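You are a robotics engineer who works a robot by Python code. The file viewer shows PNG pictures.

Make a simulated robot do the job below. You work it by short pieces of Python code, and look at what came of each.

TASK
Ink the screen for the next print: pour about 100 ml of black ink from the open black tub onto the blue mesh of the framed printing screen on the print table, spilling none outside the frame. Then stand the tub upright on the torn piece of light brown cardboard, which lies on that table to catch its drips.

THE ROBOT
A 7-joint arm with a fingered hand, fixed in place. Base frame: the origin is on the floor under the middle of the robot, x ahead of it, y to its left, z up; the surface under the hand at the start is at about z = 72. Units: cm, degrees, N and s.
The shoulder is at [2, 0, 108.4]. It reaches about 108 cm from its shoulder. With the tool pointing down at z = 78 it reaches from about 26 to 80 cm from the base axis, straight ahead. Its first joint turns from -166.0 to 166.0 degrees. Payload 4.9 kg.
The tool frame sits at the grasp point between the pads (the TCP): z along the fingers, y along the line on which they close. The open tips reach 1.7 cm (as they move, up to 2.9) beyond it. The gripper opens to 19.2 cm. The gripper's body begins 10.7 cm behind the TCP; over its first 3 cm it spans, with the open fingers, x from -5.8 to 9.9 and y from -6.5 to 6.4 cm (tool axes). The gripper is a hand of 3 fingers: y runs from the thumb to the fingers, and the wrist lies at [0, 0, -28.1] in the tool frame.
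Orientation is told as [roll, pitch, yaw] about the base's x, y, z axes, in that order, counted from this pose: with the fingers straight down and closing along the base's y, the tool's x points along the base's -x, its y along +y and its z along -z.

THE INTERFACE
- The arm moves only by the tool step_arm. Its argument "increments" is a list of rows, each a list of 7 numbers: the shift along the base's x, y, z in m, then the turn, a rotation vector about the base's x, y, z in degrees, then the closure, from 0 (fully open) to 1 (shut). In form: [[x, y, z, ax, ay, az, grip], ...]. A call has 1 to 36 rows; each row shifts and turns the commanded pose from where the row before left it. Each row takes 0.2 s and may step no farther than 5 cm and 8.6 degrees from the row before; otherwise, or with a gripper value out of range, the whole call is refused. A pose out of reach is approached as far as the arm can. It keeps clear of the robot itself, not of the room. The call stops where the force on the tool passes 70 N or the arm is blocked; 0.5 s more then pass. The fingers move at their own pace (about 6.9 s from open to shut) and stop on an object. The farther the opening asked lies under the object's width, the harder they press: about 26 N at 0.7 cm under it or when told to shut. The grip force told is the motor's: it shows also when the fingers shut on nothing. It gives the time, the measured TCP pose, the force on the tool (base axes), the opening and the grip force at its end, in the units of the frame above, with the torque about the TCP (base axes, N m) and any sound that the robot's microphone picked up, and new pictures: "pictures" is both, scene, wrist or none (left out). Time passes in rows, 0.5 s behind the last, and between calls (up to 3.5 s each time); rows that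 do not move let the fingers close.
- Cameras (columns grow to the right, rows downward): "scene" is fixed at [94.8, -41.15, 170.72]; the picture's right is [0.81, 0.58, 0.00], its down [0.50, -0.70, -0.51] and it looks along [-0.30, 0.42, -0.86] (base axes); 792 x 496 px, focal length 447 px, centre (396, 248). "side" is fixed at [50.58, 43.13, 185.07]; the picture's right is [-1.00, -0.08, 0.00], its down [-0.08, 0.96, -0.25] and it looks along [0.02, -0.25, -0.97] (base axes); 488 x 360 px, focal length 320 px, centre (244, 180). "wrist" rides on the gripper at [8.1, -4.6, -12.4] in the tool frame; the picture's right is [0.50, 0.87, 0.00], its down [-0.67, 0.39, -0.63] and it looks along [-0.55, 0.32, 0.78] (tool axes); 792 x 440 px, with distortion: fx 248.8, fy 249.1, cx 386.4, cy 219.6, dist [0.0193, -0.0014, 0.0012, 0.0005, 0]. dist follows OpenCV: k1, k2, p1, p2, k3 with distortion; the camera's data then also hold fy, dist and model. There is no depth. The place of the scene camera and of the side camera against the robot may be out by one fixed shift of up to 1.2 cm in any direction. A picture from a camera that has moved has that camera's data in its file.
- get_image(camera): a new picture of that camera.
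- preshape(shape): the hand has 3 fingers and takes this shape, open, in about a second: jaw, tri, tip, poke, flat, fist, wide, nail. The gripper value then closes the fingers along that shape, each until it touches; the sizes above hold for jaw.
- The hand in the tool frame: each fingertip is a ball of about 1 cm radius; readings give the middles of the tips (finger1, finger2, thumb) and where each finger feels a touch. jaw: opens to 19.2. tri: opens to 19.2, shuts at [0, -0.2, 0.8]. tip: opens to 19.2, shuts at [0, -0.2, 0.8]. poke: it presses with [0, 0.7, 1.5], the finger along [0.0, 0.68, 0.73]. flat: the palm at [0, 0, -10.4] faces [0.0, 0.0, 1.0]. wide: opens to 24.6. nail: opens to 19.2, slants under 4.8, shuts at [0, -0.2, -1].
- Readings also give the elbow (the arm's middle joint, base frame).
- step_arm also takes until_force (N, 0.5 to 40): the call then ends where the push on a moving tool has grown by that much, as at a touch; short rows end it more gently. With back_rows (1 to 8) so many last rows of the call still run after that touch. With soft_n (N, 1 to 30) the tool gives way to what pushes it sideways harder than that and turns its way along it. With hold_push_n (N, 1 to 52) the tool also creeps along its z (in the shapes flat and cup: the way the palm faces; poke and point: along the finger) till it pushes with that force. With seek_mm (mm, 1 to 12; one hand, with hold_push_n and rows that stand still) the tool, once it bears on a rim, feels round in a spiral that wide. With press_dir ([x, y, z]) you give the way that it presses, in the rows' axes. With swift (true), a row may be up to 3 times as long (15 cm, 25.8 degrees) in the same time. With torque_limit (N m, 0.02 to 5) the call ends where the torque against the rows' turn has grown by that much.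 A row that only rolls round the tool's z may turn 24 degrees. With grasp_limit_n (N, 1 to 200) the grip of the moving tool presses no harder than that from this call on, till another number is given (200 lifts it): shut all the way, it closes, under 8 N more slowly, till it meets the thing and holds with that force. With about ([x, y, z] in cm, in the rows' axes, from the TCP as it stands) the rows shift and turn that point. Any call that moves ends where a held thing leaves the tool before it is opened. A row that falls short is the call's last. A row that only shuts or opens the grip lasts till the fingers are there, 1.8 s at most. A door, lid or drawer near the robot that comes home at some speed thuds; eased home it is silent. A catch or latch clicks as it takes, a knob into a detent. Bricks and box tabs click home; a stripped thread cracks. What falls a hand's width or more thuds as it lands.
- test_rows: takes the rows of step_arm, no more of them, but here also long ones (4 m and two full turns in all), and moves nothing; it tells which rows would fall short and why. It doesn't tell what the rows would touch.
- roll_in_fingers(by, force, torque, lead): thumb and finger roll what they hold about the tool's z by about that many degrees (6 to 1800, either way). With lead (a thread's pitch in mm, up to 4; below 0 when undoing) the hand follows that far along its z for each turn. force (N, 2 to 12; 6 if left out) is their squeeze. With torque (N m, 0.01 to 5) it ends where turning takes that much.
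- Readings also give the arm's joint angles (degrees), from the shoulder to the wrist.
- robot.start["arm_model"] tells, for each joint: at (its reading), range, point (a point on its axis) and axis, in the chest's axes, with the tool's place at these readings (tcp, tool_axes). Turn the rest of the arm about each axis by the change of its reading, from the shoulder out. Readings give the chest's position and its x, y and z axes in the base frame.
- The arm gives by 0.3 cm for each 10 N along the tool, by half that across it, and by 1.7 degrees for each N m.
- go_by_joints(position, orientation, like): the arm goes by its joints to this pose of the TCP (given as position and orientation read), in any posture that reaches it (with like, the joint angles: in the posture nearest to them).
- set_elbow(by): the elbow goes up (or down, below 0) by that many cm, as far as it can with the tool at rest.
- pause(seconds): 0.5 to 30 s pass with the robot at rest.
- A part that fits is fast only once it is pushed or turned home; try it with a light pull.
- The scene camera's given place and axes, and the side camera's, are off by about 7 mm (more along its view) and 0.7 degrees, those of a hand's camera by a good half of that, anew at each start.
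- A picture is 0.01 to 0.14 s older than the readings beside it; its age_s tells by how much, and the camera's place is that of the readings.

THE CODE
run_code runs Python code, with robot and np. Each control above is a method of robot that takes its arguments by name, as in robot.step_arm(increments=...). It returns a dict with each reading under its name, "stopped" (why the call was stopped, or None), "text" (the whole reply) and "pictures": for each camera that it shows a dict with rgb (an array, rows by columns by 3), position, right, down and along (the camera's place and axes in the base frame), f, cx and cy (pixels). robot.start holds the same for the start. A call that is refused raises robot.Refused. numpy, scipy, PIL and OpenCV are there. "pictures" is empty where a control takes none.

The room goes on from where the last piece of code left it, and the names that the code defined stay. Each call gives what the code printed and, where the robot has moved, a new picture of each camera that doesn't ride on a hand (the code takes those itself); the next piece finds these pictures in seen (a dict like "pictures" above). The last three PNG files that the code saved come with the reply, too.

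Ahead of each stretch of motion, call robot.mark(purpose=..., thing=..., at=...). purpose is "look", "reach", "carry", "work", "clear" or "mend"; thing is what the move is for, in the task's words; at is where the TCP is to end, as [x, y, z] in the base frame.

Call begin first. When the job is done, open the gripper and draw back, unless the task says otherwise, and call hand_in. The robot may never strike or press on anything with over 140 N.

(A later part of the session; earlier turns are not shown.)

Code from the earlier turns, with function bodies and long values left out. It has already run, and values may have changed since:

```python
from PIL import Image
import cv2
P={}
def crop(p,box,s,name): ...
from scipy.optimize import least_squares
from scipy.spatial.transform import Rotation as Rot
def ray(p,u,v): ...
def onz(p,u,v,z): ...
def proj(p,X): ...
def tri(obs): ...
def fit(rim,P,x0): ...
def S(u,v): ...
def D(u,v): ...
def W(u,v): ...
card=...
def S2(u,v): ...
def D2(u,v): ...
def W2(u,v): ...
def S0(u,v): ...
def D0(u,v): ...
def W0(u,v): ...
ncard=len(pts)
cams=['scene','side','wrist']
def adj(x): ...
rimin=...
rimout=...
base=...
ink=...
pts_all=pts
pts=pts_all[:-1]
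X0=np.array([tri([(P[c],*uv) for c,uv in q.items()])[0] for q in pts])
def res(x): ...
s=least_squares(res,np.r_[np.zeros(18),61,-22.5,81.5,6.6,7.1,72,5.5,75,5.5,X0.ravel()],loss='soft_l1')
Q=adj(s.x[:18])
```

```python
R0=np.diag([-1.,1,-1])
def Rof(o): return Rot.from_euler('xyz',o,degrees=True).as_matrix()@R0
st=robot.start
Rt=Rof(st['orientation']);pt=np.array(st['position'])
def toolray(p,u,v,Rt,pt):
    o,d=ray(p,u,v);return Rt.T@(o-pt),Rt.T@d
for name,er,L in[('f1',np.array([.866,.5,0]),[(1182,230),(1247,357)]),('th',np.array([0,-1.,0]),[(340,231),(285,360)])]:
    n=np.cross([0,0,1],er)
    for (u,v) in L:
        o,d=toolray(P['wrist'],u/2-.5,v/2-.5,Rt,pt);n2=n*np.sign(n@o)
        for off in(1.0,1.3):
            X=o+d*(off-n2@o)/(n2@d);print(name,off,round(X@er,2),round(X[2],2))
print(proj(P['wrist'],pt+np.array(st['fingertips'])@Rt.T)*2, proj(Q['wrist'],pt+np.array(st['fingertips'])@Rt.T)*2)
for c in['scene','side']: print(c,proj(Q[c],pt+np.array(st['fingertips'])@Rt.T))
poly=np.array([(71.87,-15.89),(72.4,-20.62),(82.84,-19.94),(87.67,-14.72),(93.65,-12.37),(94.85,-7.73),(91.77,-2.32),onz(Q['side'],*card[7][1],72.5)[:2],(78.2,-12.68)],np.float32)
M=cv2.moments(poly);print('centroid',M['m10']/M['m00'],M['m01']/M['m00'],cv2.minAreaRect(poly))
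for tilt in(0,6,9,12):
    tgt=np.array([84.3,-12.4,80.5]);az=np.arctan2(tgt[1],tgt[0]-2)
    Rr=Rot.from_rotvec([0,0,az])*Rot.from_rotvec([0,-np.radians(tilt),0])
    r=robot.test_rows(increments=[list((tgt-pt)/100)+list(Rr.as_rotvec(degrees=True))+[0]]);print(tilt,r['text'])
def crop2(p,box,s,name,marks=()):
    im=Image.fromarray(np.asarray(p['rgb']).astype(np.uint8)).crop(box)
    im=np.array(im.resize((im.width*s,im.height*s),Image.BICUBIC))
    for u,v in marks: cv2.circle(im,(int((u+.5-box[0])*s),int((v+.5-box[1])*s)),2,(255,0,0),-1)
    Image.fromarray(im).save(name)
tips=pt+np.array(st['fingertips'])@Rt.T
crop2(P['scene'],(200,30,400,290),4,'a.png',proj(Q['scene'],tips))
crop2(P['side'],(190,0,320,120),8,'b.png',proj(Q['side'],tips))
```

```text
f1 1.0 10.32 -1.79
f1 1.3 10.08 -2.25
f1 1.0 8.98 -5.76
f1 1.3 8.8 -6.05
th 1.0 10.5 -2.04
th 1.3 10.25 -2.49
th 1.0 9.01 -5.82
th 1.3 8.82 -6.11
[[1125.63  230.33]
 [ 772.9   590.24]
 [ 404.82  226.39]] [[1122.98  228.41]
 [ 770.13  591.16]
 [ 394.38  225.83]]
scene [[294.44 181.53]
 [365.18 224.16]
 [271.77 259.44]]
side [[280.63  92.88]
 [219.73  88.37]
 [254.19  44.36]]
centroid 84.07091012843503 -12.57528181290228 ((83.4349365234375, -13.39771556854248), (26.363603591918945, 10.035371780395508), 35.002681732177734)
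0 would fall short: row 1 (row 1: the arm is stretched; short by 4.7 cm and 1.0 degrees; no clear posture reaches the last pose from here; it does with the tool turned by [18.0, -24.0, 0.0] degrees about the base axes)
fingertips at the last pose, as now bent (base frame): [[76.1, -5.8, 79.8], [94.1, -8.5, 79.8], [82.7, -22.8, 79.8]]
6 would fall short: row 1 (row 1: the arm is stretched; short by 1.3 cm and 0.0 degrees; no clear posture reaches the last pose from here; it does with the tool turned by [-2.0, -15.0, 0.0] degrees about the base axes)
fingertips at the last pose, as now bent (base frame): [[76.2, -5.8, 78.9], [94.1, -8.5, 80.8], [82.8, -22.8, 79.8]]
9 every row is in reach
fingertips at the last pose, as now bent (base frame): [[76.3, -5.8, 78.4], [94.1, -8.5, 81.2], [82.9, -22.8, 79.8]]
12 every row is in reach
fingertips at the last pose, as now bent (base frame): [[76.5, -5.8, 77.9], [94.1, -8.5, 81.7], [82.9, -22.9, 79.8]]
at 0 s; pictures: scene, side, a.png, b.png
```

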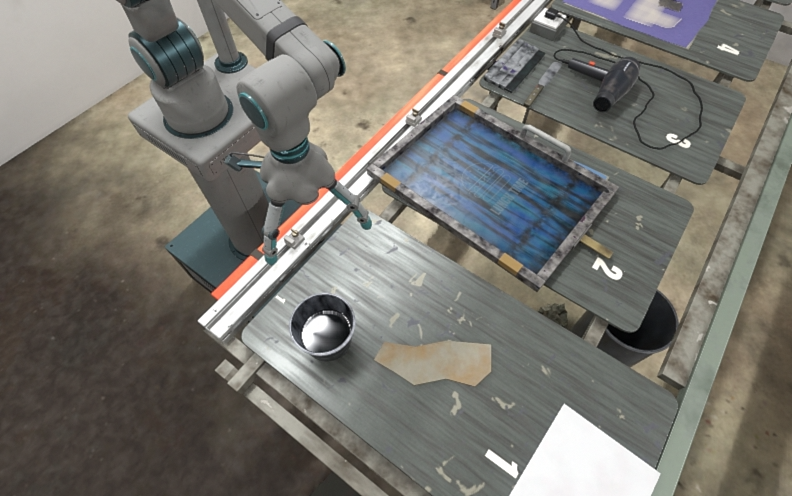

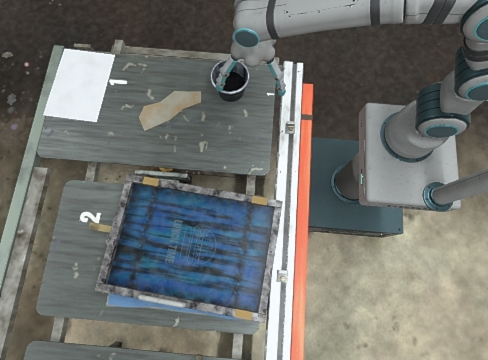

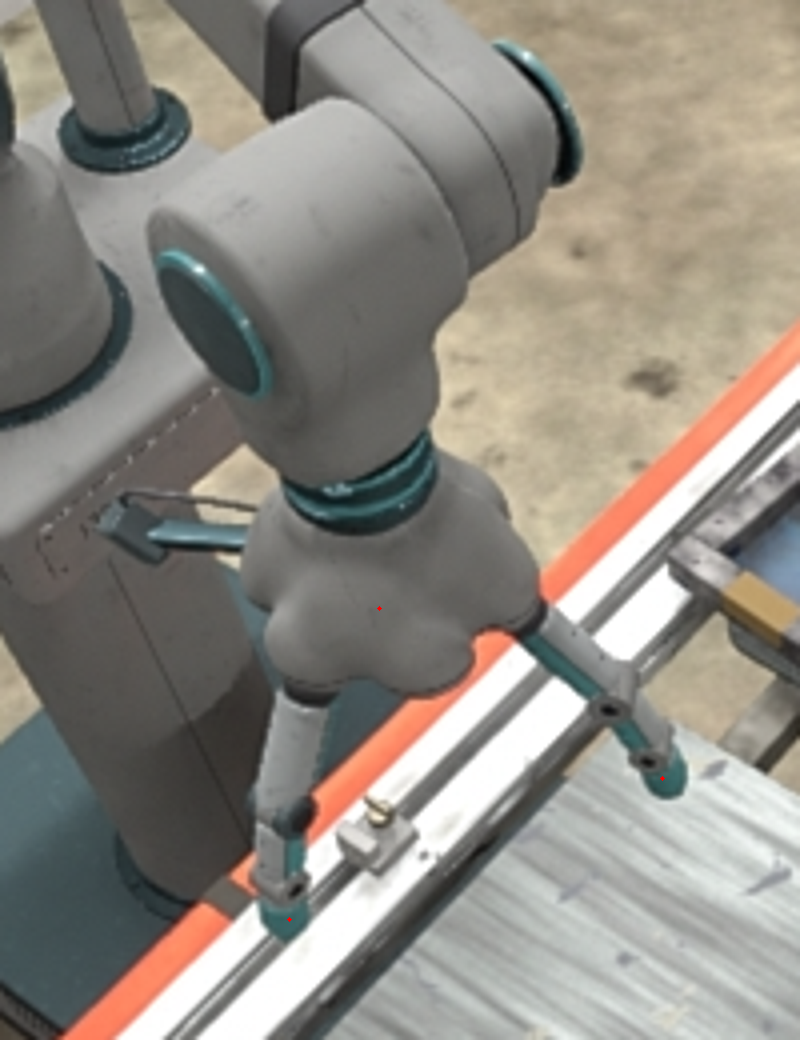

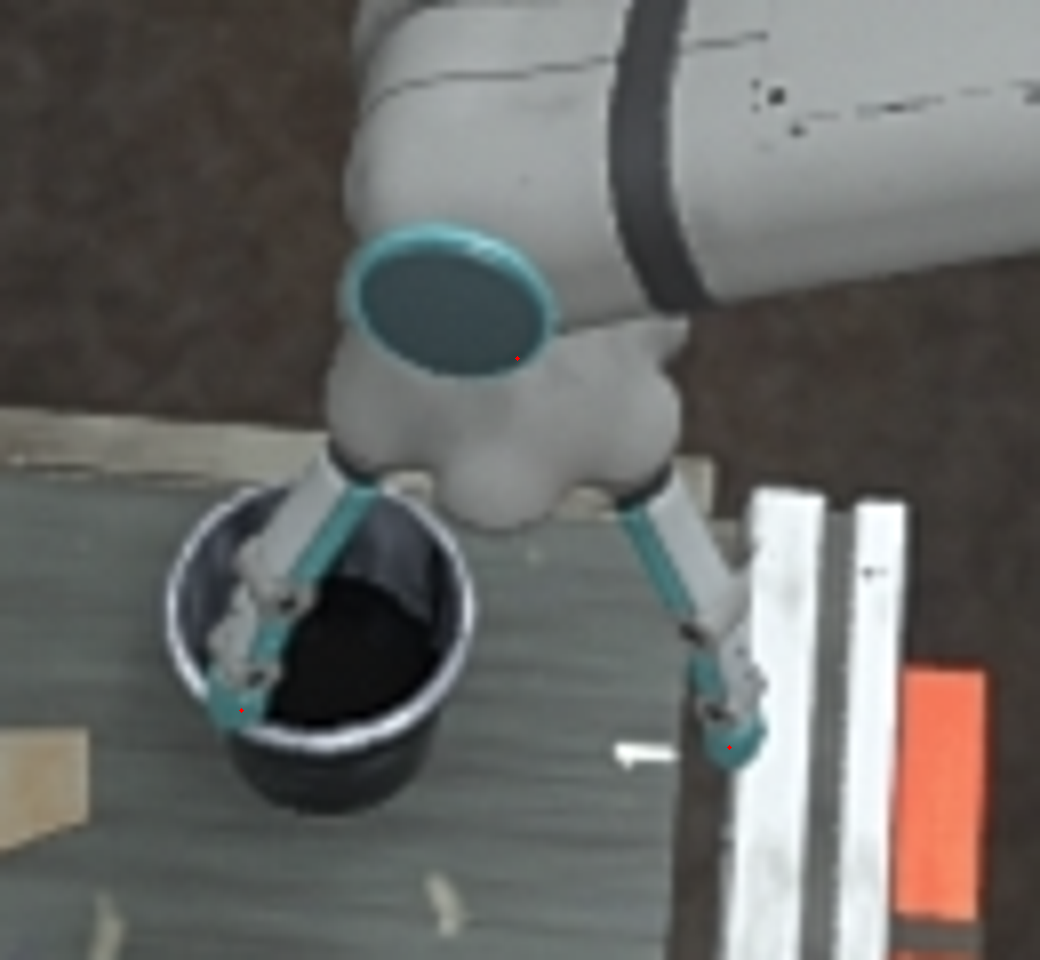

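```python
am=robot.start['arm_model'];q0=np.array(am['at']);PT=np.array(am['point'])+[0,0,108.3];AX=np.array(am['axis']);T0=np.array(am['tcp'])+[0,0,108.3];RT0=np.array(am['tool_axes']).T
rng=np.array(am['range'])
def fk(q):
    R=np.eye(3);t=np.zeros(3);J=[]
    for i in range(7):
        J.append(R@PT[i]+t)
        Ri=Rot.from_rotvec(AX[i]/np.linalg.norm(AX[i])*np.radians(q[i]-q0[i])).as_matrix()
        t=R@(PT[i]-Ri@PT[i])+t;R=R@Ri
    return R@T0+t,R@RT0,np.array(J)
def ik(p,R,qi):
    f=lambda q:np.r_[fk(q)[0]-p,Rot.from_matrix(fk(q)[1]@R.T).as_rotvec(degrees=True)*.5,(q-qi)*0.01]
    s=least_squares(f,np.clip(qi,rng[:,0]+.01,rng[:,1]-.01),bounds=(rng[:,0],rng[:,1]));return s.x,np.linalg.norm(s.fun[:6])
def Rz(a):return Rot.from_rotvec([0,0,np.radians(a)]).as_matrix()
def tiltR(dirdeg,a): # tips the up axis toward direction dirdeg
    d=np.radians(dirdeg);return Rot.from_rotvec(np.radians(a)*np.array([-np.sin(d),np.cos(d),0])).as_matrix()
def keep(th,rb=5.0,rt=6.5,H=9.1):
    z=(np.arange(400)+.5)/400*H;r=rb+(rt-rb)*z/H
    x=rt-(H-z)/np.tan(np.radians(th));c=np.clip(x/r,-1,1)
    return np.sum(r*r*(np.arccos(c)-c*np.sqrt(1-c*c)))*H/400
print([(a,round(keep(a))) for a in range(44,80,2)])
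Rg=tiltR(180-9,9.5)@R0
C=np.array([60.8,-22.56,81.65])
pg=np.array([60.8,-22.56,79.2])-Rg@[0,0,.8]
q,e=ik(pg,Rg,q0);print('grasp',pg,q,e);qg=q
for pd in(135,150,165):
    q=qg.copy();print(pd)
    lip0=np.array([56,36,88.]);d=np.array([np.cos(np.radians(pd)),np.sin(np.radians(pd)),0])
    for a in range(0,80,10):
        T=tiltR(pd,a);Ry=Rz(pd-90);lip=lip0-[0,0,8*min(a,60)/60]
        p=lip+T@(Ry@(pg-C)-7*d);q,e=ik(p,T@Ry@Rg,q);print(a,p,q.round(0),round(e,2),fk(q)[2][5])
```

```text
[(44, 292), (46, 263), (48, 236), (50, 210), (52, 186), (54, 164), (56, 144), (58, 125), (60, 107), (62, 91), (64, 76), (66, 62), (68, 49), (70, 38), (72, 27), (74, 18), (76, 11), (78, 5)]
grasp [ 60.67 -22.54  79.99] [  15.23   27.64   20.14   84.99    1.65   37.81 -106.45] 0.009184701226244454
135
0 [60.84 30.97 86.34] [ -33.   29.   16.   79.    1.   47. -102.] 0.01 [ 57.09  28.23 114.07]
10 [60.97 30.84 86.24] [-38.  26.  19.  83. -15.  42. -88.] 0.01 [ 53.84  31.51 113.43]
20 [60.95 30.87 86.16] [-41.  24.  23.  86. -32.  41. -72.] 0.01 [ 50.53  34.82 111.98]
30 [60.77 31.05 86.05] [-44.  23.  27.  87. -48.  44. -58.] 0.01 [ 47.29  38.06 109.72]
40 [60.44 31.37 85.88] [-48.  23.  30.  86. -60.  49. -46.] 0.01 [ 44.21  41.13 106.67]
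50 [59.98 31.84 85.61] [-50.  26.  33.  85. -69.  57. -38.] 0.01 [ 41.39  43.95 102.89]
60 [59.39 32.42 85.21] [-53.  31.  34.  82. -76.  65. -32.] 0.0 [38.91 46.42 98.46]
70 [58.7  33.12 85.99] [-55.  36.  34.  79. -80.  75. -29.] 0.0 [36.86 48.48 94.8 ]
150
0 [61.98 32.4  86.34] [ -33.   33.   14.   74.    4.   50. -119.] 0.01 [ 59.05  28.79 114.07]
10 [62.14 32.31 86.24] [ -37.   28.   18.   81.  -10.   41. -107.] 0.01 [ 55.07  31.1  113.43]
20 [62.11 32.32 86.16] [-40.  23.  24.  85. -30.  35. -89.] 0.02 [ 51.03  33.44 111.98]
30 [61.89 32.45 86.05] [-43.  18.  32.  87. -52.  34. -68.] 0.03 [ 47.07  35.73 109.72]
40 [61.49 32.68 85.88] [-45.  15.  40.  87. -71.  39. -51.] 0.02 [ 43.29  37.91 106.67]
50 [60.92 33.01 85.61] [-47.  15.  45.  86. -84.  46. -38.] 0.01 [ 39.83  39.9  102.89]
60 [60.2  33.42 85.21] [-50.  18.  48.  83. -92.  56. -30.] 0.01 [36.8  41.65 98.46]
70 [59.35 33.91 85.99] [-52.  21.  50.  81. -97.  66. -26.] 0.0 [34.28 43.1  94.8 ]
165
0 [62.71 34.07 86.34] [ -33.   37.   13.   69.    6.   53. -136.] 0.01 [ 60.8   29.83 114.07]
10 [62.88 34.02 86.24] [ -36.   30.   17.   78.   -4.   41. -127.] 0.01 [ 56.37  31.02 113.43]
20 [62.85 34.03 86.16] [ -39.   23.   23.   85.  -23.   30. -110.] 0.02 [ 51.87  32.23 111.98]
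30 [62.61 34.09 86.05] [-41.  13.  39.  85. -51.  25. -83.] 0.05 [ 47.46  33.43 109.74]
40 [62.16 34.21 85.88] [-41.   3.  57.  80. -78.  28. -59.] 0.04 [ 43.25  34.57 106.69]
50 [61.53 34.38 85.61] [-43.  -1.  68.  77. -97.  35. -42.] 0.02 [ 39.38  35.59 102.9 ]
60 [60.73 34.6  85.21] [ -44.   -1.   74.   74. -109.   45.  -31.] 0.01 [35.99 36.49 98.46]
70 [59.78 34.85 85.99] [ -47.    1.   78.   72. -115.   56.  -25.] 0.01 [33.18 37.24 94.8 ]
at 0 s; pictures: none, as the robot has not moved
```

```python
pc=np.array([52.42,-11.79,100.75]);Rc=R0.copy();gc=0.0
def rows_for(path):
    p,R=pc,Rc;rows=[]
    for p2,R2,g in path:
        rows.append([float(v) for v in list((p2-p)/100)+list(Rot.from_matrix(R2@R.T).as_rotvec(degrees=True))+[g]]);p,R=p2,R2
    return rows
def go(path,**kw):
    global pc,Rc,gc
    r=robot.step_arm(increments=rows_for(path),**kw)
    pc,Rc,gc=np.array(path[-1][0]),path[-1][1],path[-1][2]
    if r['stopped']:
        print('STOPPED',r['stopped']);pc=np.array(r['position']);Rc=Rof(r['orientation'])
    return r
def slerp(Ra,Rb,s): return Rot.from_rotvec(s*Rot.from_matrix(Rb@Ra.T).as_rotvec()).as_matrix()@Ra
def ease(s): return s*s*(3-2*s)
def bez(Ps,s):
    Ps=[np.array(p,float) for p in Ps]
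    while len(Ps)>1: Ps=[a+(b-a)*s for a,b in zip(Ps,Ps[1:])]
    return Ps[0]
pre=pg+[0,0,6.5]
robot.mark(purpose='reach',thing='open black tub',at=[float(v) for v in pg])
n=10
path=[(bez([pc,pre+[0,0,8],pre],ease(i/n)),slerp(R0,Rg,ease(i/n)),0.04*i/n) for i in range(1,n+1)]
r=go(path,pictures='both');print(r['text'])
r_pre=r;w=r['pictures']['wrist']
def circ(c,rad,R=np.eye(3),n=48):
    a=np.linspace(0,2*np.pi,n,endpoint=False);return np.array(c)+(np.c_[np.cos(a),np.sin(a),0*a]*rad)@R.T
crop2(w,(0,0,792,440),2,'a.png',proj(w,circ(C,7.07)))
```

```text
time: 2.4
position: [60.85, -22.47, 86.51]
orientation: [-1.5, -9.4, 0.0]
force: [0.7, 0.1, 0.4]
ft_torque: [0.0, 0.0, 0.04]
grip_width: 18.54
grip_force: 0.1
shape: jaw
fingertips: [[8.79, 5.11, 0.75], [-8.73, 5.08, 0.83], [0.03, -10.22, 0.88]]
joint angles: [15.1, 22.8, 18.0, 85.4, 1.5, 44.4, -105.9]
elbow: [23.27, -5.5, 136.05]
joints allow a turn about the tool's z of: [270.0, -60.0]
chest position: [0.03, -0.05, 108.41]
chest axes: [[1.0, -0.0002, -0.0001], [0.0002, 1.0, 0.0], [0.0001, 0.0, 1.0]]
at 2 s; pictures: scene, side, a.png
```

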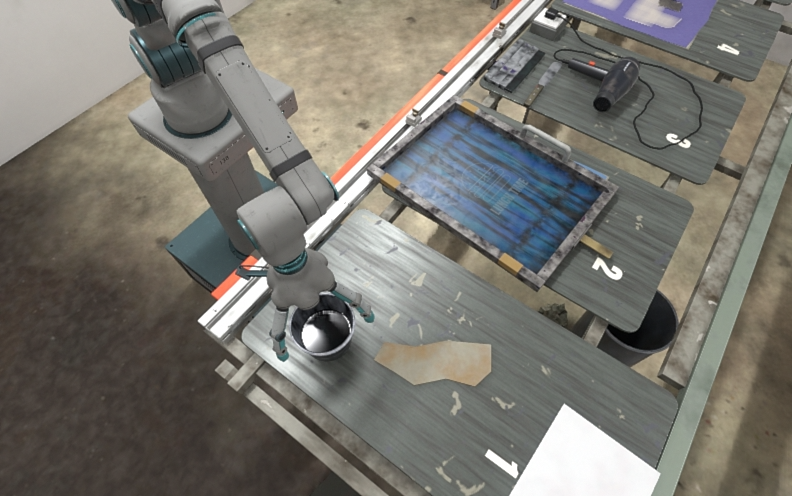

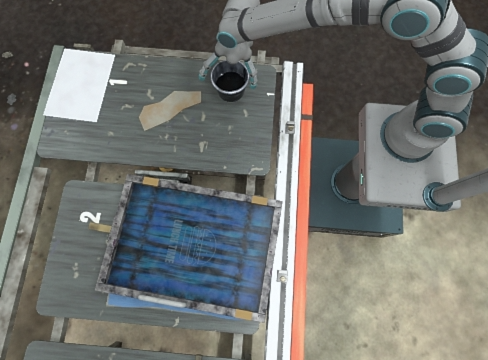

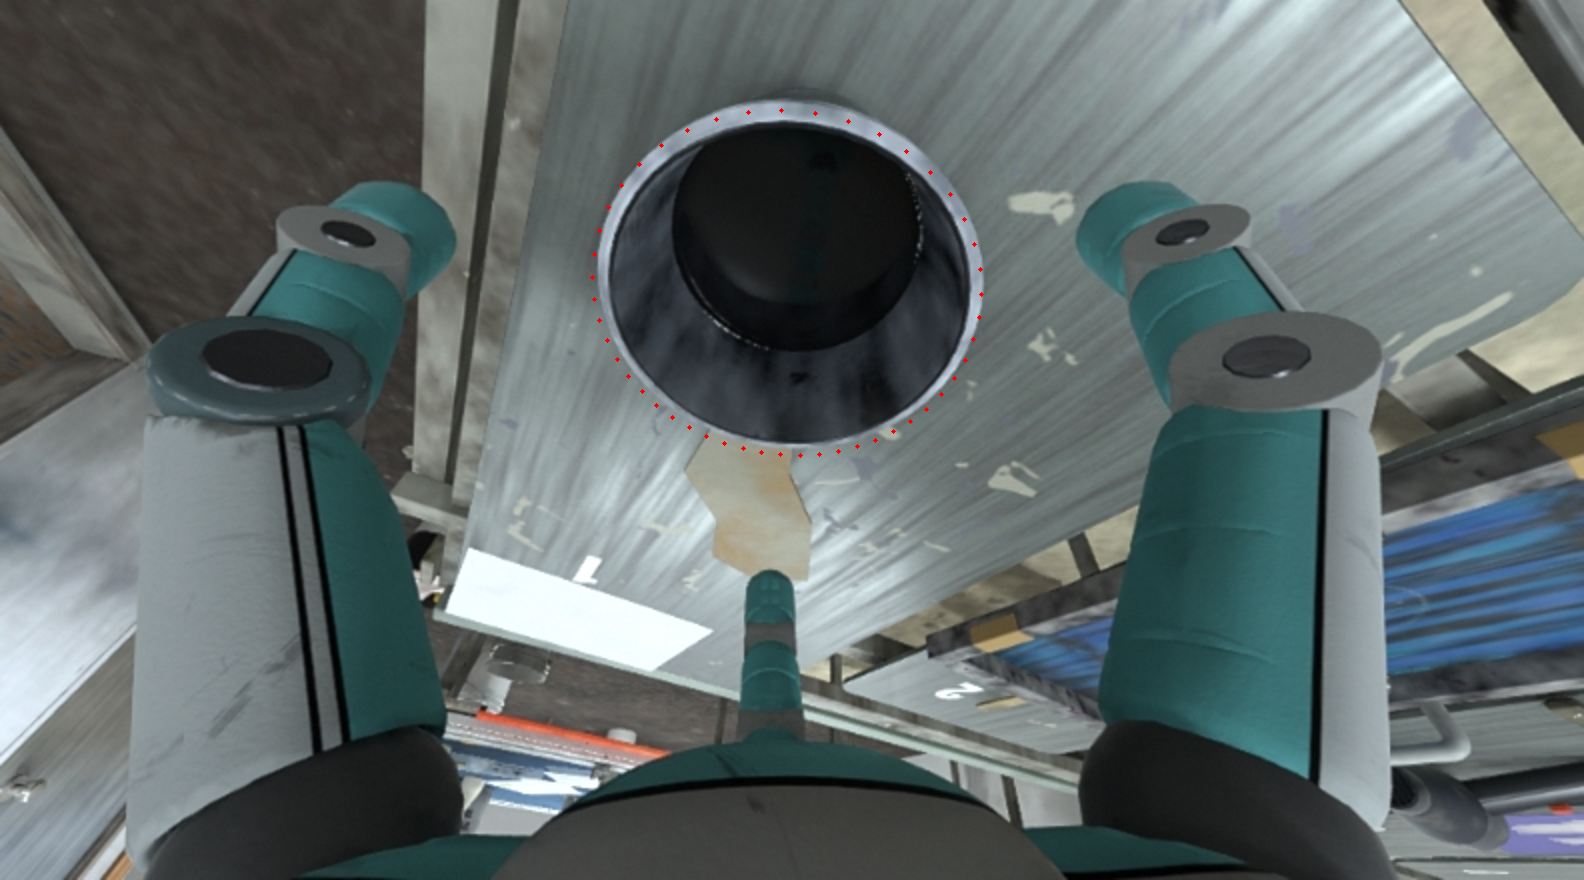

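```python
g=robot.get_image(camera='wrist');print(g.keys());print(g['text'])
w1=g['pictures']['wrist']
from scipy.ndimage import map_coordinates,gaussian_filter
def edges(p,cen,curve,sign,half=4):
    G=gaussian_filter(np.asarray(p['rgb']).astype(float).mean(2),0.6);out=[]
    for uv in curve:
        d=uv-cen;d/=np.linalg.norm(d);t=np.arange(-half,half+.01,.1)
        I=map_coordinates(G,[uv[1]+t*d[1],uv[0]+t*d[0]],order=3);dI=np.gradient(I)*sign*10;k=dI.argmax()
        if 3<k<len(t)-4: out.append((*(uv+t[k]*d),dI[k]))
    return np.array(out)
def ell(ptsl,n=48):
    (x,y),(a,b),th=cv2.fitEllipse(np.array(ptsl,np.float32));t=np.linspace(0,2*np.pi,n,endpoint=False);th=np.radians(th)
    return np.array([x,y]),np.c_[x+a/2*np.cos(t)*np.cos(th)-b/2*np.sin(t)*np.sin(th),y+a/2*np.cos(t)*np.sin(th)+b/2*np.sin(t)*np.cos(th)]
e_in=edges(w1,*ell([W0(*a) for a in[(790,121),(608,272),(970,280),(790,442),(670,160),(910,165),(665,390),(920,390)]]),+1,3)
e_ink=edges(w1,*ell([W0(*a) for a in[(672,230),(922,220),(797,351),(710,315),(885,312),(695,155),(905,165)]]),+1,3)
e_ink=e_ink[e_ink[:,1]>84]
e_in0=edges(P['wrist'],*ell(rimin['wrist']),+1,2);e_in0=e_in0[e_in0[:,0]>224]
crop2(w1,(285,35,505,240),5,'a.png',np.r_[e_in[:,:2],e_ink[:,:2]])
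crop2(w1,(330,215,430,305),9,'b.png')
```

```text
dict_keys(['stopped', 'text', 'taken', 'pictures'])
taken
at 2 s; pictures: a.png, b.png
```

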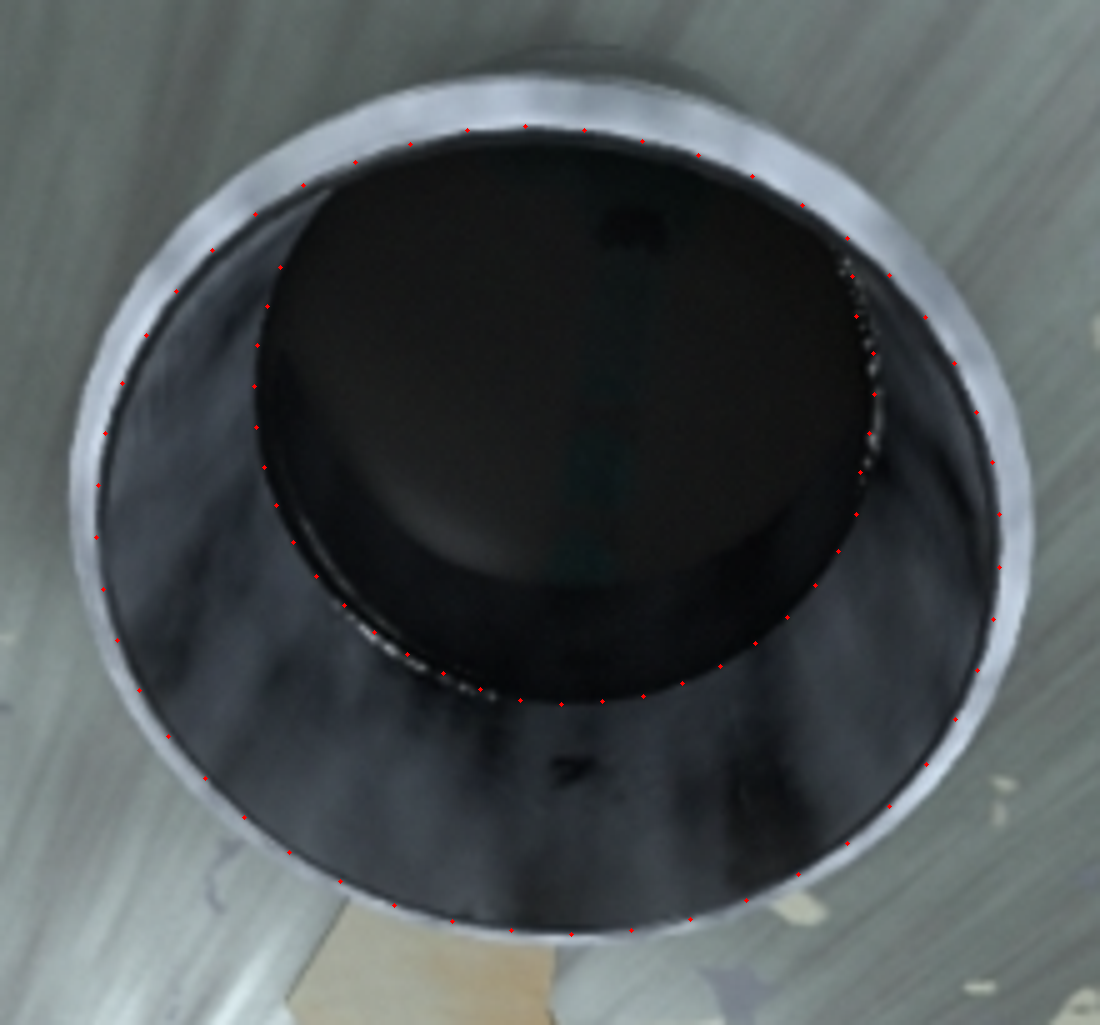

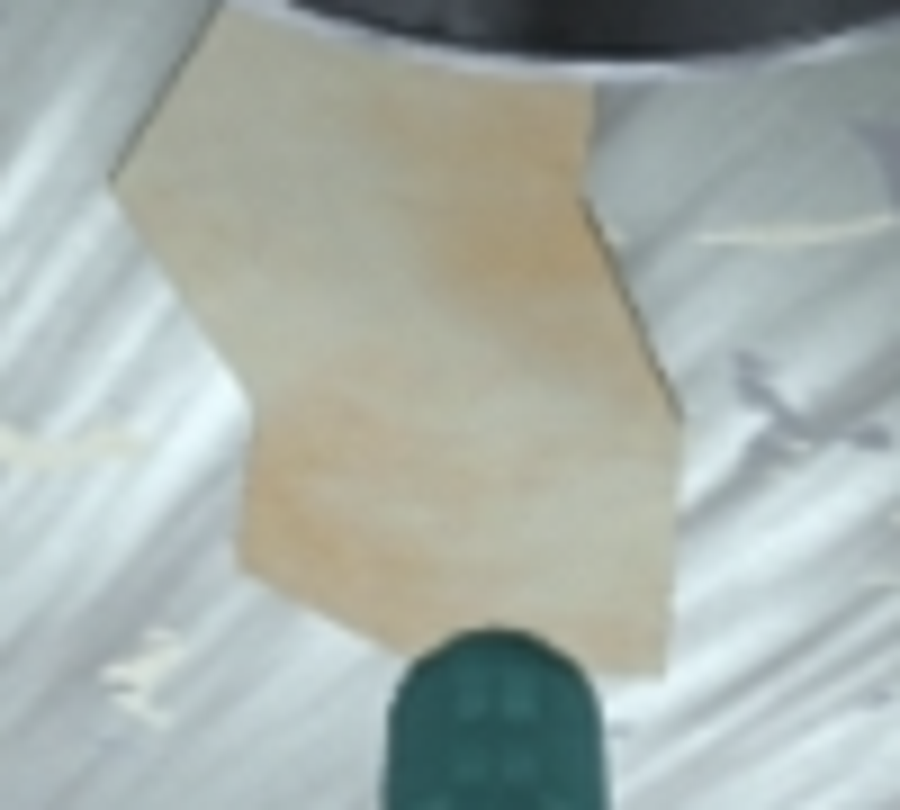

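```python
def W3(u,v): return (330+u/9-.5,215+v/9-.5)
def W4(u,v): return (285+u/5-.5,35+v/5-.5)
def camM(p): return np.c_[p['right'],p['down'],p['along']]
def wadj(p,x):
    M=camM(p);p=dict(p);p['position']=p['position']+M@x[:3];M2=M@Rot.from_rotvec(np.radians(x[3:])).as_matrix()
    p['right'],p['down'],p['along']=M2.T;return p
for i,uv in[(2,(108,183)),(3,(252,412)),(4,(237,568)),(6,(666,680)),(7,(582,197))]: pts[i]['w1']=W3(*uv)
rimin['w1']=e_in[::2,:2];rimin['wrist']=e_in0[::2,:2];ink['w1']=e_ink[::2,:2];base['w1']=[W4(520,52),W4(590,45),W4(670,58),W4(730,90)]
tipT=np.array([[9.15,5.28,.8],[0,-10.58,.8]])
def res(x):
    Q=adj(x[:18]);Q['wrist']=wadj(P['wrist'],x[12:18]);Q['w1']=wadj(w1,x[12:18]);t=x[18:27];X=x[27:].reshape(-1,3);r=[]
    for i,c in enumerate(cams):
        k=.55 if c=='wrist' else 1
        r+=list(x[6*i:6*i+3]/(0.5*k))+list(x[6*i+3:6*i+6]/(0.45*k))
    for q,Xi in zip(pts,X):
        for c,uv in q.items(): r+=list((proj(Q[c],Xi)[0]-uv)/0.7)
    cx,cy,zt,ri,ro,z0,rb,zi,rk=t
    r+=list((X[:ncard,2]-z0-0.25)/0.1);r.append((z0-72)/0.5)
    for dat,z,rr,sg in[(rimin,zt,ri,.08),(rimout,zt-0.3,ro,.3),(base,z0,rb,.15),(ink,zi,rk,.1)]:
        for c,L in dat.items():
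            for u,v in L:
                Y=onz(Q[c],u,v,z);r.append((np.hypot(Y[0]-cx,Y[1]-cy)-rr)/(sg*(2 if c in('scene','side') else 1)))
    return np.array(r)
x0=s.x.copy();x0[12:18]=0
s=least_squares(res,x0,loss='soft_l1')
print(s.x[:18].reshape(3,6));print('cx,cy,zt,ri,ro,z0,rb,zi,rk',s.x[18:27]);print(s.x[27:].reshape(-1,3));print(np.std(s.fun))
Q=adj(s.x[:18]);he=s.x[12:18].copy();Q['wrist']=wadj(P['wrist'],he);tub=s.x[18:27].copy();XX=s.x[27:].reshape(-1,3).copy()
```

```text
[[-0.2  -0.04 -0.4  -0.37  0.53 -0.03]
 [ 0.04  0.11 -0.14  0.21  0.23 -0.29]
 [-0.15  0.    0.52  0.08  0.49  1.01]]
cx,cy,zt,ri,ro,z0,rb,zi,rk [ 60.7  -22.39  81.41   6.48   7.02  71.8    5.27  75.61   5.51]
[[ 71.82 -15.79  72.06]
 [ 72.31 -20.52  72.06]
 [ 82.72 -19.87  72.03]
 [ 87.63 -14.73  72.06]
 [ 93.6  -12.41  72.01]
 [ 94.84  -7.77  72.05]
 [ 91.82  -2.34  72.05]
 [ 78.16 -12.63  72.03]
 [ 38.58  21.41  74.57]
 [ 42.67  61.18  74.08]
 [ 98.48  55.74  73.92]
 [ 94.51  15.62  74.43]
 [104.97  34.8   73.08]]
0.4869134268403215
at 2 s; pictures: none, as the robot has not moved
```

```python
C=np.array([60.7,-22.4,81.41])
pg=np.array([60.65,-22.42,78.95])-Rg@[0,0,.8]
robot.mark(purpose='reach',thing='open black tub',at=[float(v) for v in pg])
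t0=robot.pause(seconds=2);print(t0['text'])
n=6;p0=pc.copy()
path=[(p0+(pg-p0)*ease(i/n),Rg,0.04+0.08*i/n) for i in range(1,n+1)]
path+=[(pg,Rg,0.2),(pg,Rg,1.0)]
r=go(path,pictures='both',grasp_limit_n=22);print(r['text']);r_gr=r
w2=wadj(r['pictures']['wrist'],he)
crop2(w2,(0,0,792,440),2,'a.png',proj(w2,circ(C,6.48)))
```

```text
time: 4.4
position: [60.85, -22.47, 86.54]
orientation: [-1.5, -9.4, 0.0]
force: [0.3, -1.1, -0.6]
mean force: [0.29, -0.06, 0.05]
ft_torque: [0.02, 0.0, 0.02]
grip_width: 18.54
grip_force: 0.0
shape: jaw
fingertips: [[8.79, 5.11, 0.75], [-8.73, 5.08, 0.83], [0.03, -10.22, 0.88]]
joint angles: [15.1, 22.7, 18.0, 85.5, 1.4, 44.4, -105.9]
elbow: [23.17, -5.5, 136.29]
chest position: [0.03, -0.05, 108.41]
chest axes: [[1.0, -0.0002, -0.0001], [0.0002, 1.0, 0.0], [0.0001, 0.0, 1.0]]
time: 9.5
position: [60.65, -22.31, 79.84]
orientation: [-1.4, -9.2, 0.0]
force: [-0.3, -0.2, 0.1]
mean force: [0.22, 0.2, 0.0]
ft_torque: [0.03, 0.03, 0.03]
grip_width: 11.71
grip_force: 21.9
shape: jaw
fingertips: [[6.09, 3.54, 0.82], [-6.04, 3.66, 0.65], [-0.04, -6.77, 0.75]]
touch: [[5.61, 3.14, 0.78], [-5.51, 3.15, 0.56], [0.0, -6.09, 0.36]]
joint angles: [15.1, 27.5, 20.8, 84.5, 1.7, 38.0, -106.3]
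elbow: [25.49, -6.15, 133.45]
joints allow a turn about the tool's z of: [270.0, -60.0]
chest position: [0.03, -0.05, 108.41]
chest axes: [[1.0, -0.0002, -0.0001], [0.0002, 1.0, 0.0], [0.0001, 0.0, 1.0]]
at 9 s; pictures: scene, side, a.png
```

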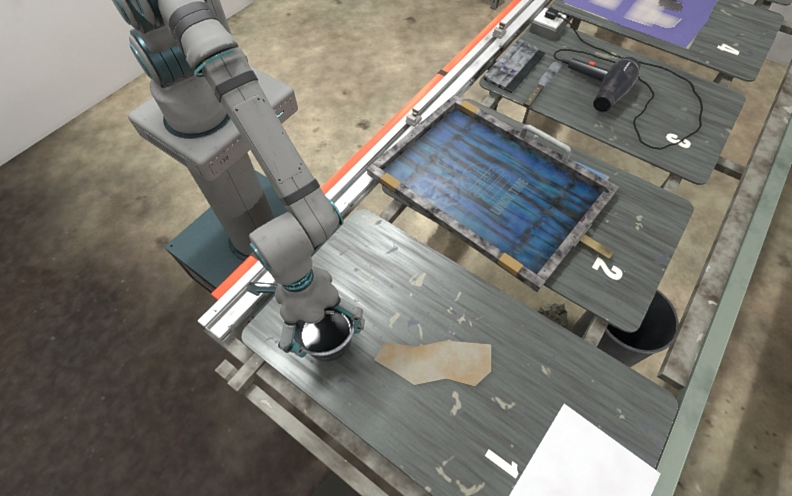

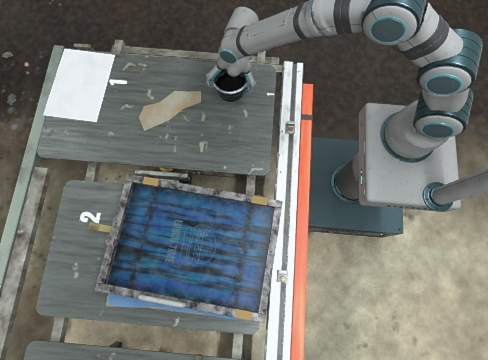

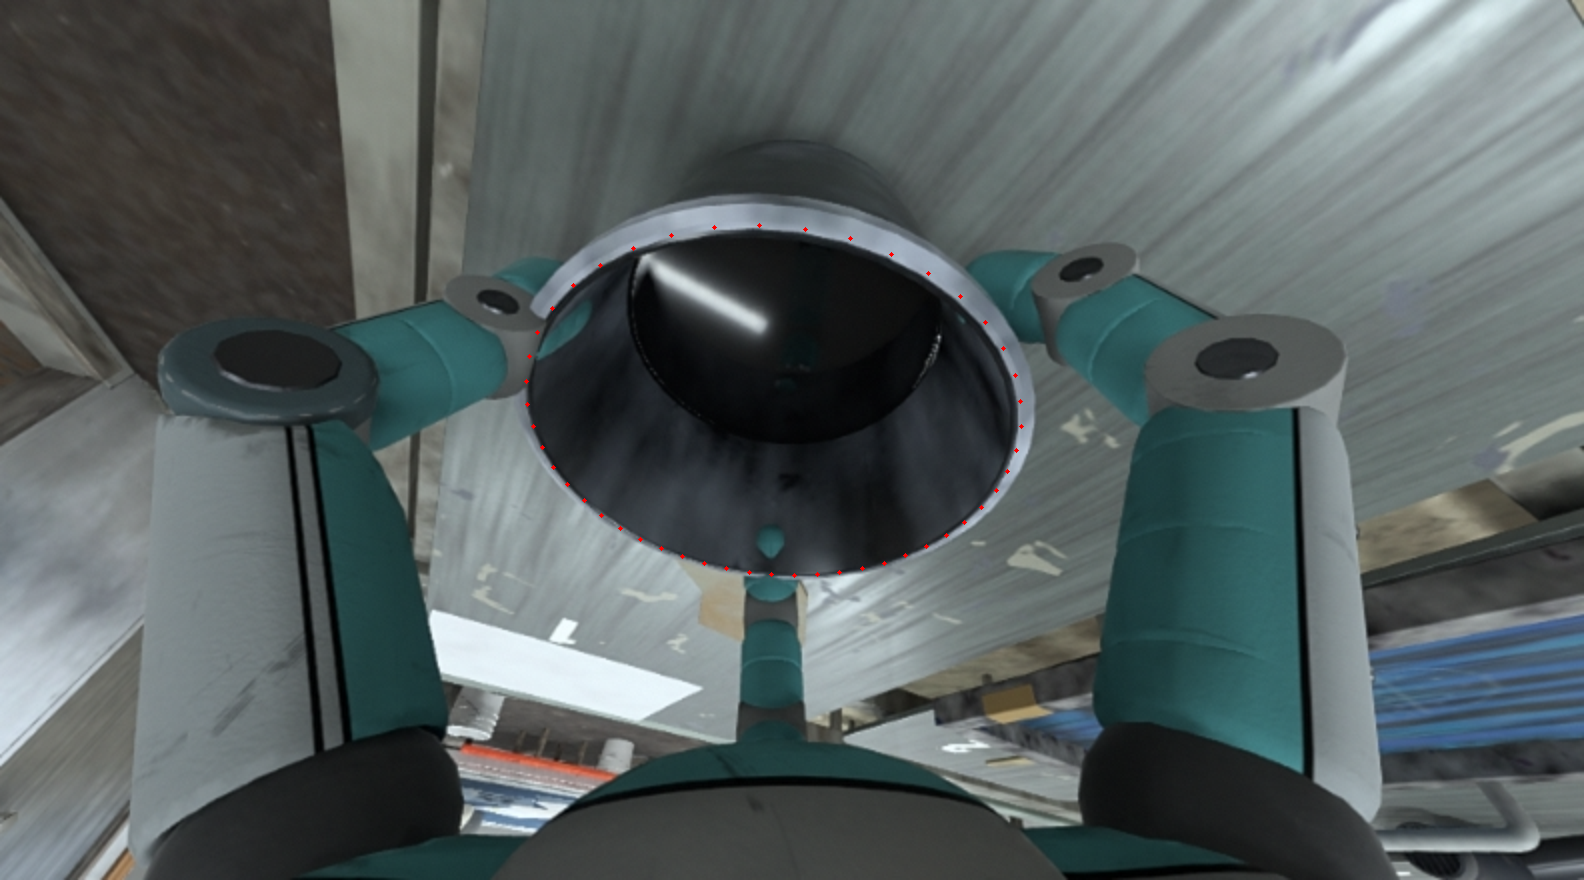

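```python
Ct=Rg.T@(C-pg);Rtub_t=Rg.T.copy()   # rim centre and tub axes in the tool frame
PD=135;dvec=np.array([np.cos(np.radians(PD)),np.sin(np.radians(PD)),0])
def pourpose(a,lip):
    T=tiltR(PD,a);Ry=Rz(PD-90);return np.array(lip)+T@(Ry@(pg-C)-6.8*dvec),T@Ry@Rg
pA,RA=pourpose(0,[54,39,88])
robot.mark(purpose='carry',thing='open black tub',at=[float(v) for v in pA])
n=7;p0=pc.copy()
r=go([(p0+np.array([0,0,6.5])*ease(i/n),Rg,1.0) for i in range(1,n+1)]);print(r['text'])
t1=robot.pause(seconds=3);print(t1['text'])
w3=wadj(robot.get_image(camera='wrist')['pictures']['wrist'],he)
def tubpose(r):
    R=Rof(r['orientation']);return np.array(r['position'])+R@Ct,R@Rtub_t
c,Rb=tubpose(t1)
crop2(w3,(0,0,792,440),2,'a.png',np.r_[proj(w3,circ(c,6.48,Rb)),proj(w3,circ(c-5.8*Rb[:,2],5.51))])
```

```text
time: 11.2
position: [60.58, -22.44, 86.44]
orientation: [-1.5, -9.4, 0.0]
force: [-0.4, 0.2, -3.0]
ft_torque: [0.01, 0.02, 0.02]
grip_width: 11.71
grip_force: 21.3
shape: jaw
fingertips: [[6.09, 3.54, 0.82], [-6.04, 3.66, 0.65], [-0.04, -6.77, 0.75]]
touch: [[5.59, 3.15, 0.84], [-5.5, 3.18, 0.56], [0.05, -6.11, 0.41]]
joint angles: [15.2, 22.0, 18.6, 85.9, 1.5, 44.0, -106.0]
elbow: [22.8, -5.89, 136.31]
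joints allow a turn about the tool's z of: [270.0, -60.0]
chest position: [0.03, -0.05, 108.41]
chest axes: [[1.0, -0.0002, -0.0001], [0.0002, 1.0, 0.0], [0.0001, 0.0, 1.0]]
time: 14.2
position: [60.58, -22.46, 86.45]
orientation: [-1.5, -9.4, 0.0]
force: [-0.1, -0.6, -4.5]
mean force: [-0.02, 0.07, -3.85]
ft_torque: [-0.03, -0.01, -0.01]
grip_width: 11.71
grip_force: 21.7
shape: jaw
fingertips: [[6.02, 3.49, 0.72], [-6.05, 3.56, 0.75], [-0.04, -6.77, 0.75]]
touch: [[5.49, 3.12, 0.8], [-5.56, 3.24, 0.48], [-0.04, -6.09, 0.39]]
joint angles: [15.2, 22.0, 18.6, 85.9, 1.5, 44.0, -106.1]
elbow: [22.8, -5.89, 136.31]
chest position: [0.03, -0.05, 108.41]
chest axes: [[1.0, -0.0002, -0.0001], [0.0002, 1.0, 0.0], [0.0001, 0.0, 1.0]]
at 14 s; pictures: scene, side, a.png
```

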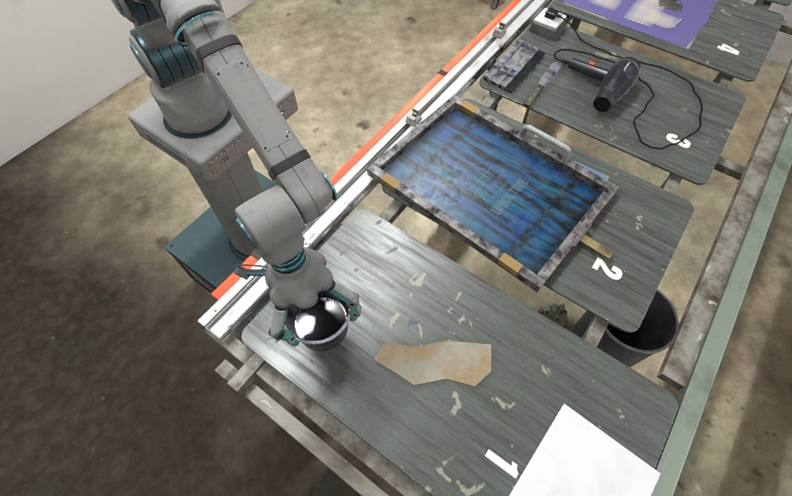

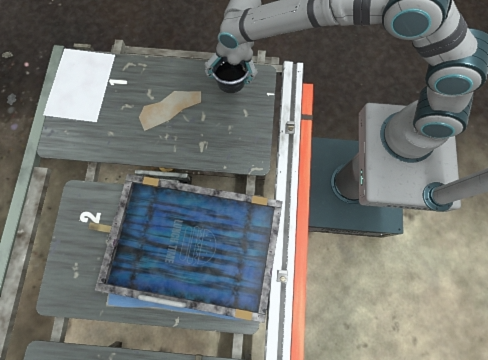

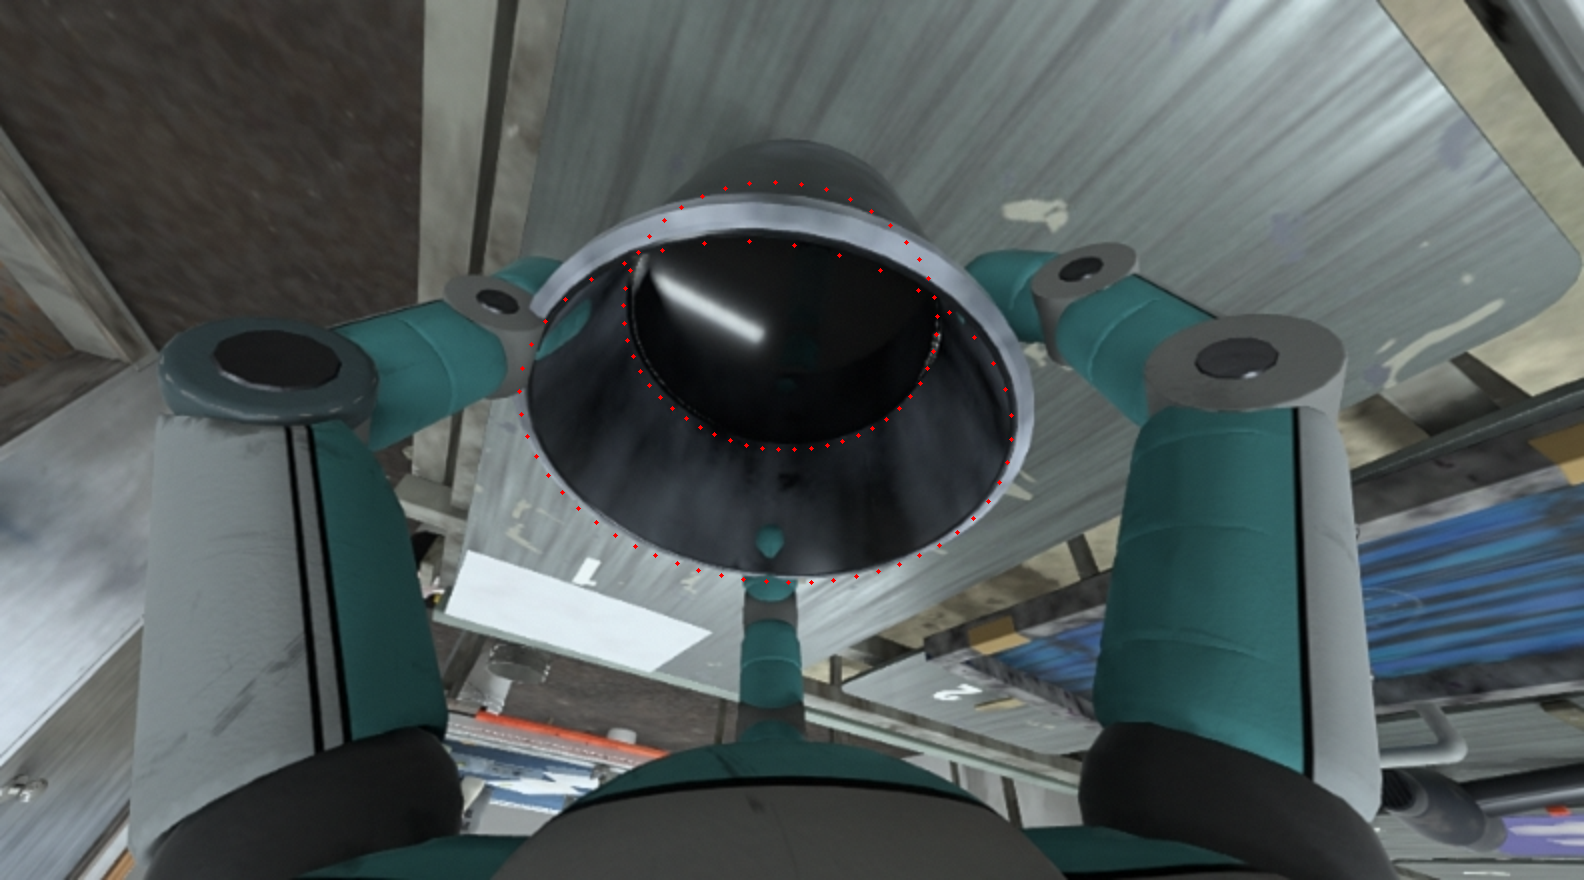

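```python
# tub pose in the wrist camera's frame, from the picture taken while it stood on the table
e2=edges(w2,*ell([W0(*a) for a in[(770,229),(1018,410),(528,395),(790,573),(620,260),(930,275),(600,510),(960,520)]]),+1,3)
e2=e2[e2[:,2]>12]
f=lambda x:[np.hypot(*(onz(w2,u,v,x[2])[:2]-x[:2]))-6.48 for u,v,_ in e2]
s2=least_squares(f,C,loss='soft_l1',f_scale=.05);print(s2.x,np.std(s2.fun),len(e2))
Ccam=camM(w2).T@(s2.x-w2['position']);Rcam=camM(w2).T.copy()
def tubw(w): M=camM(w);return w['position']+M@Ccam,M@Rcam
LIP=np.array([54,40.])
def lipz(a): return 76.0+9.6*np.cos(np.radians(a))-1.55*np.sin(np.radians(a))-1.0*a/50
pB,RB=pourpose(36,[*LIP,lipz(36)])
n=30;p0=pc.copy();path=[]
for i in range(1,n+1):
    t=i/n;sx=ease(min(1,t/0.85));a=36*ease(np.clip((t-.5)/.5,0,1));sz=ease(np.clip((t-.65)/.35,0,1))
    p=p0+(pB-p0)*np.array([sx,sx,sz])+[0,0,1.0*np.sin(np.pi*min(1,t/.85))];R=tiltR(PD,a)@Rz((PD-90)*sx)@Rg
    path.append((p,R,1.0))
    b=circ(p+R@Ct-9.6*(R@Rtub_t)[:,2],5.3,R@Rtub_t)
    if i%3==0: print(i,p,round(a),'low',b[:,2].min().round(1),'ymin',b[:,1].min().round(1))
tr=robot.test_rows(increments=rows_for(path));print(tr['text'])
assert 'every row is in reach' in tr['text']
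robot.mark(purpose='carry',thing='open black tub',at=[float(v) for v in pB])
r=go(path);print(r['text']);ang=36
t2=robot.pause(seconds=3);print(t2['mean force'])
w4=wadj(robot.get_image(camera='wrist')['pictures']['wrist'],he)
c,Rb=tubw(w4);print(c,np.degrees(np.arccos(Rb[2,2])))
crop2(w4,(0,0,792,440),2,'a.png',np.r_[proj(w4,circ(c,6.48,Rb))])
```

```text
[ 60.81 -22.38  81.37] 0.049877217615813194 43
3 [ 60.44 -20.19  86.6 ] 0 low 78.7 ymin -25.5
6 [ 60.23 -14.32  86.91] 0 low 79.0 ymin -19.6
9 [59.93 -5.91 87.13] 0 low 79.2 ymin -11.2
12 [59.58  3.9  87.23] 0 low 79.3 ymin -1.3
15 [59.22 14.   87.2 ] 0 low 79.3 ymin 8.8
18 [58.89 23.25 87.04] 4 low 78.8 ymin 17.7
21 [58.63 30.53 86.68] 13 low 77.8 ymin 24.2
24 [58.48 34.71 85.85] 23 low 76.5 ymin 27.5
27 [58.46 35.29 85.07] 32 low 75.5 ymin 27.5
30 [58.46 35.29 84.78] 36 low 75.3 ymin 27.3
every row is in reach
fingertips at the last pose, as now bent (base frame): [[53.2, 32.4, 81.3], [60.7, 41.7, 83.0], [62.6, 31.3, 88.4]]
time: 20.5
position: [58.46, 35.35, 84.8]
orientation: [-37.6, -7.5, 50.4]
force: [0.5, -0.6, -3.6]
ft_torque: [0.03, 0.02, -0.01]
grip_width: 11.7
grip_force: 21.8
shape: jaw
fingertips: [[6.08, 3.49, 0.82], [-6.05, 3.56, 0.75], [-0.04, -6.77, 0.75]]
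touch: [[5.6, 3.09, 0.81], [-5.53, 3.21, 0.64], [0.01, -6.15, 0.36]]
joint angles: [-50.7, 26.3, 28.1, 83.5, -53.7, 49.4, -48.3]
elbow: [17.73, 19.23, 132.0]
joints allow a turn about the tool's z of: [230.0, -120.0]
chest position: [0.03, -0.04, 108.41]
chest axes: [[1.0, -0.0002, -0.0001], [0.0002, 1.0, -0.0001], [0.0001, 0.0001, 1.0]]
[0.01, 0.11, -3.91]
[57.89 36.11 86.19] 35.964152295944025
at 24 s; pictures: scene, side, a.png
```

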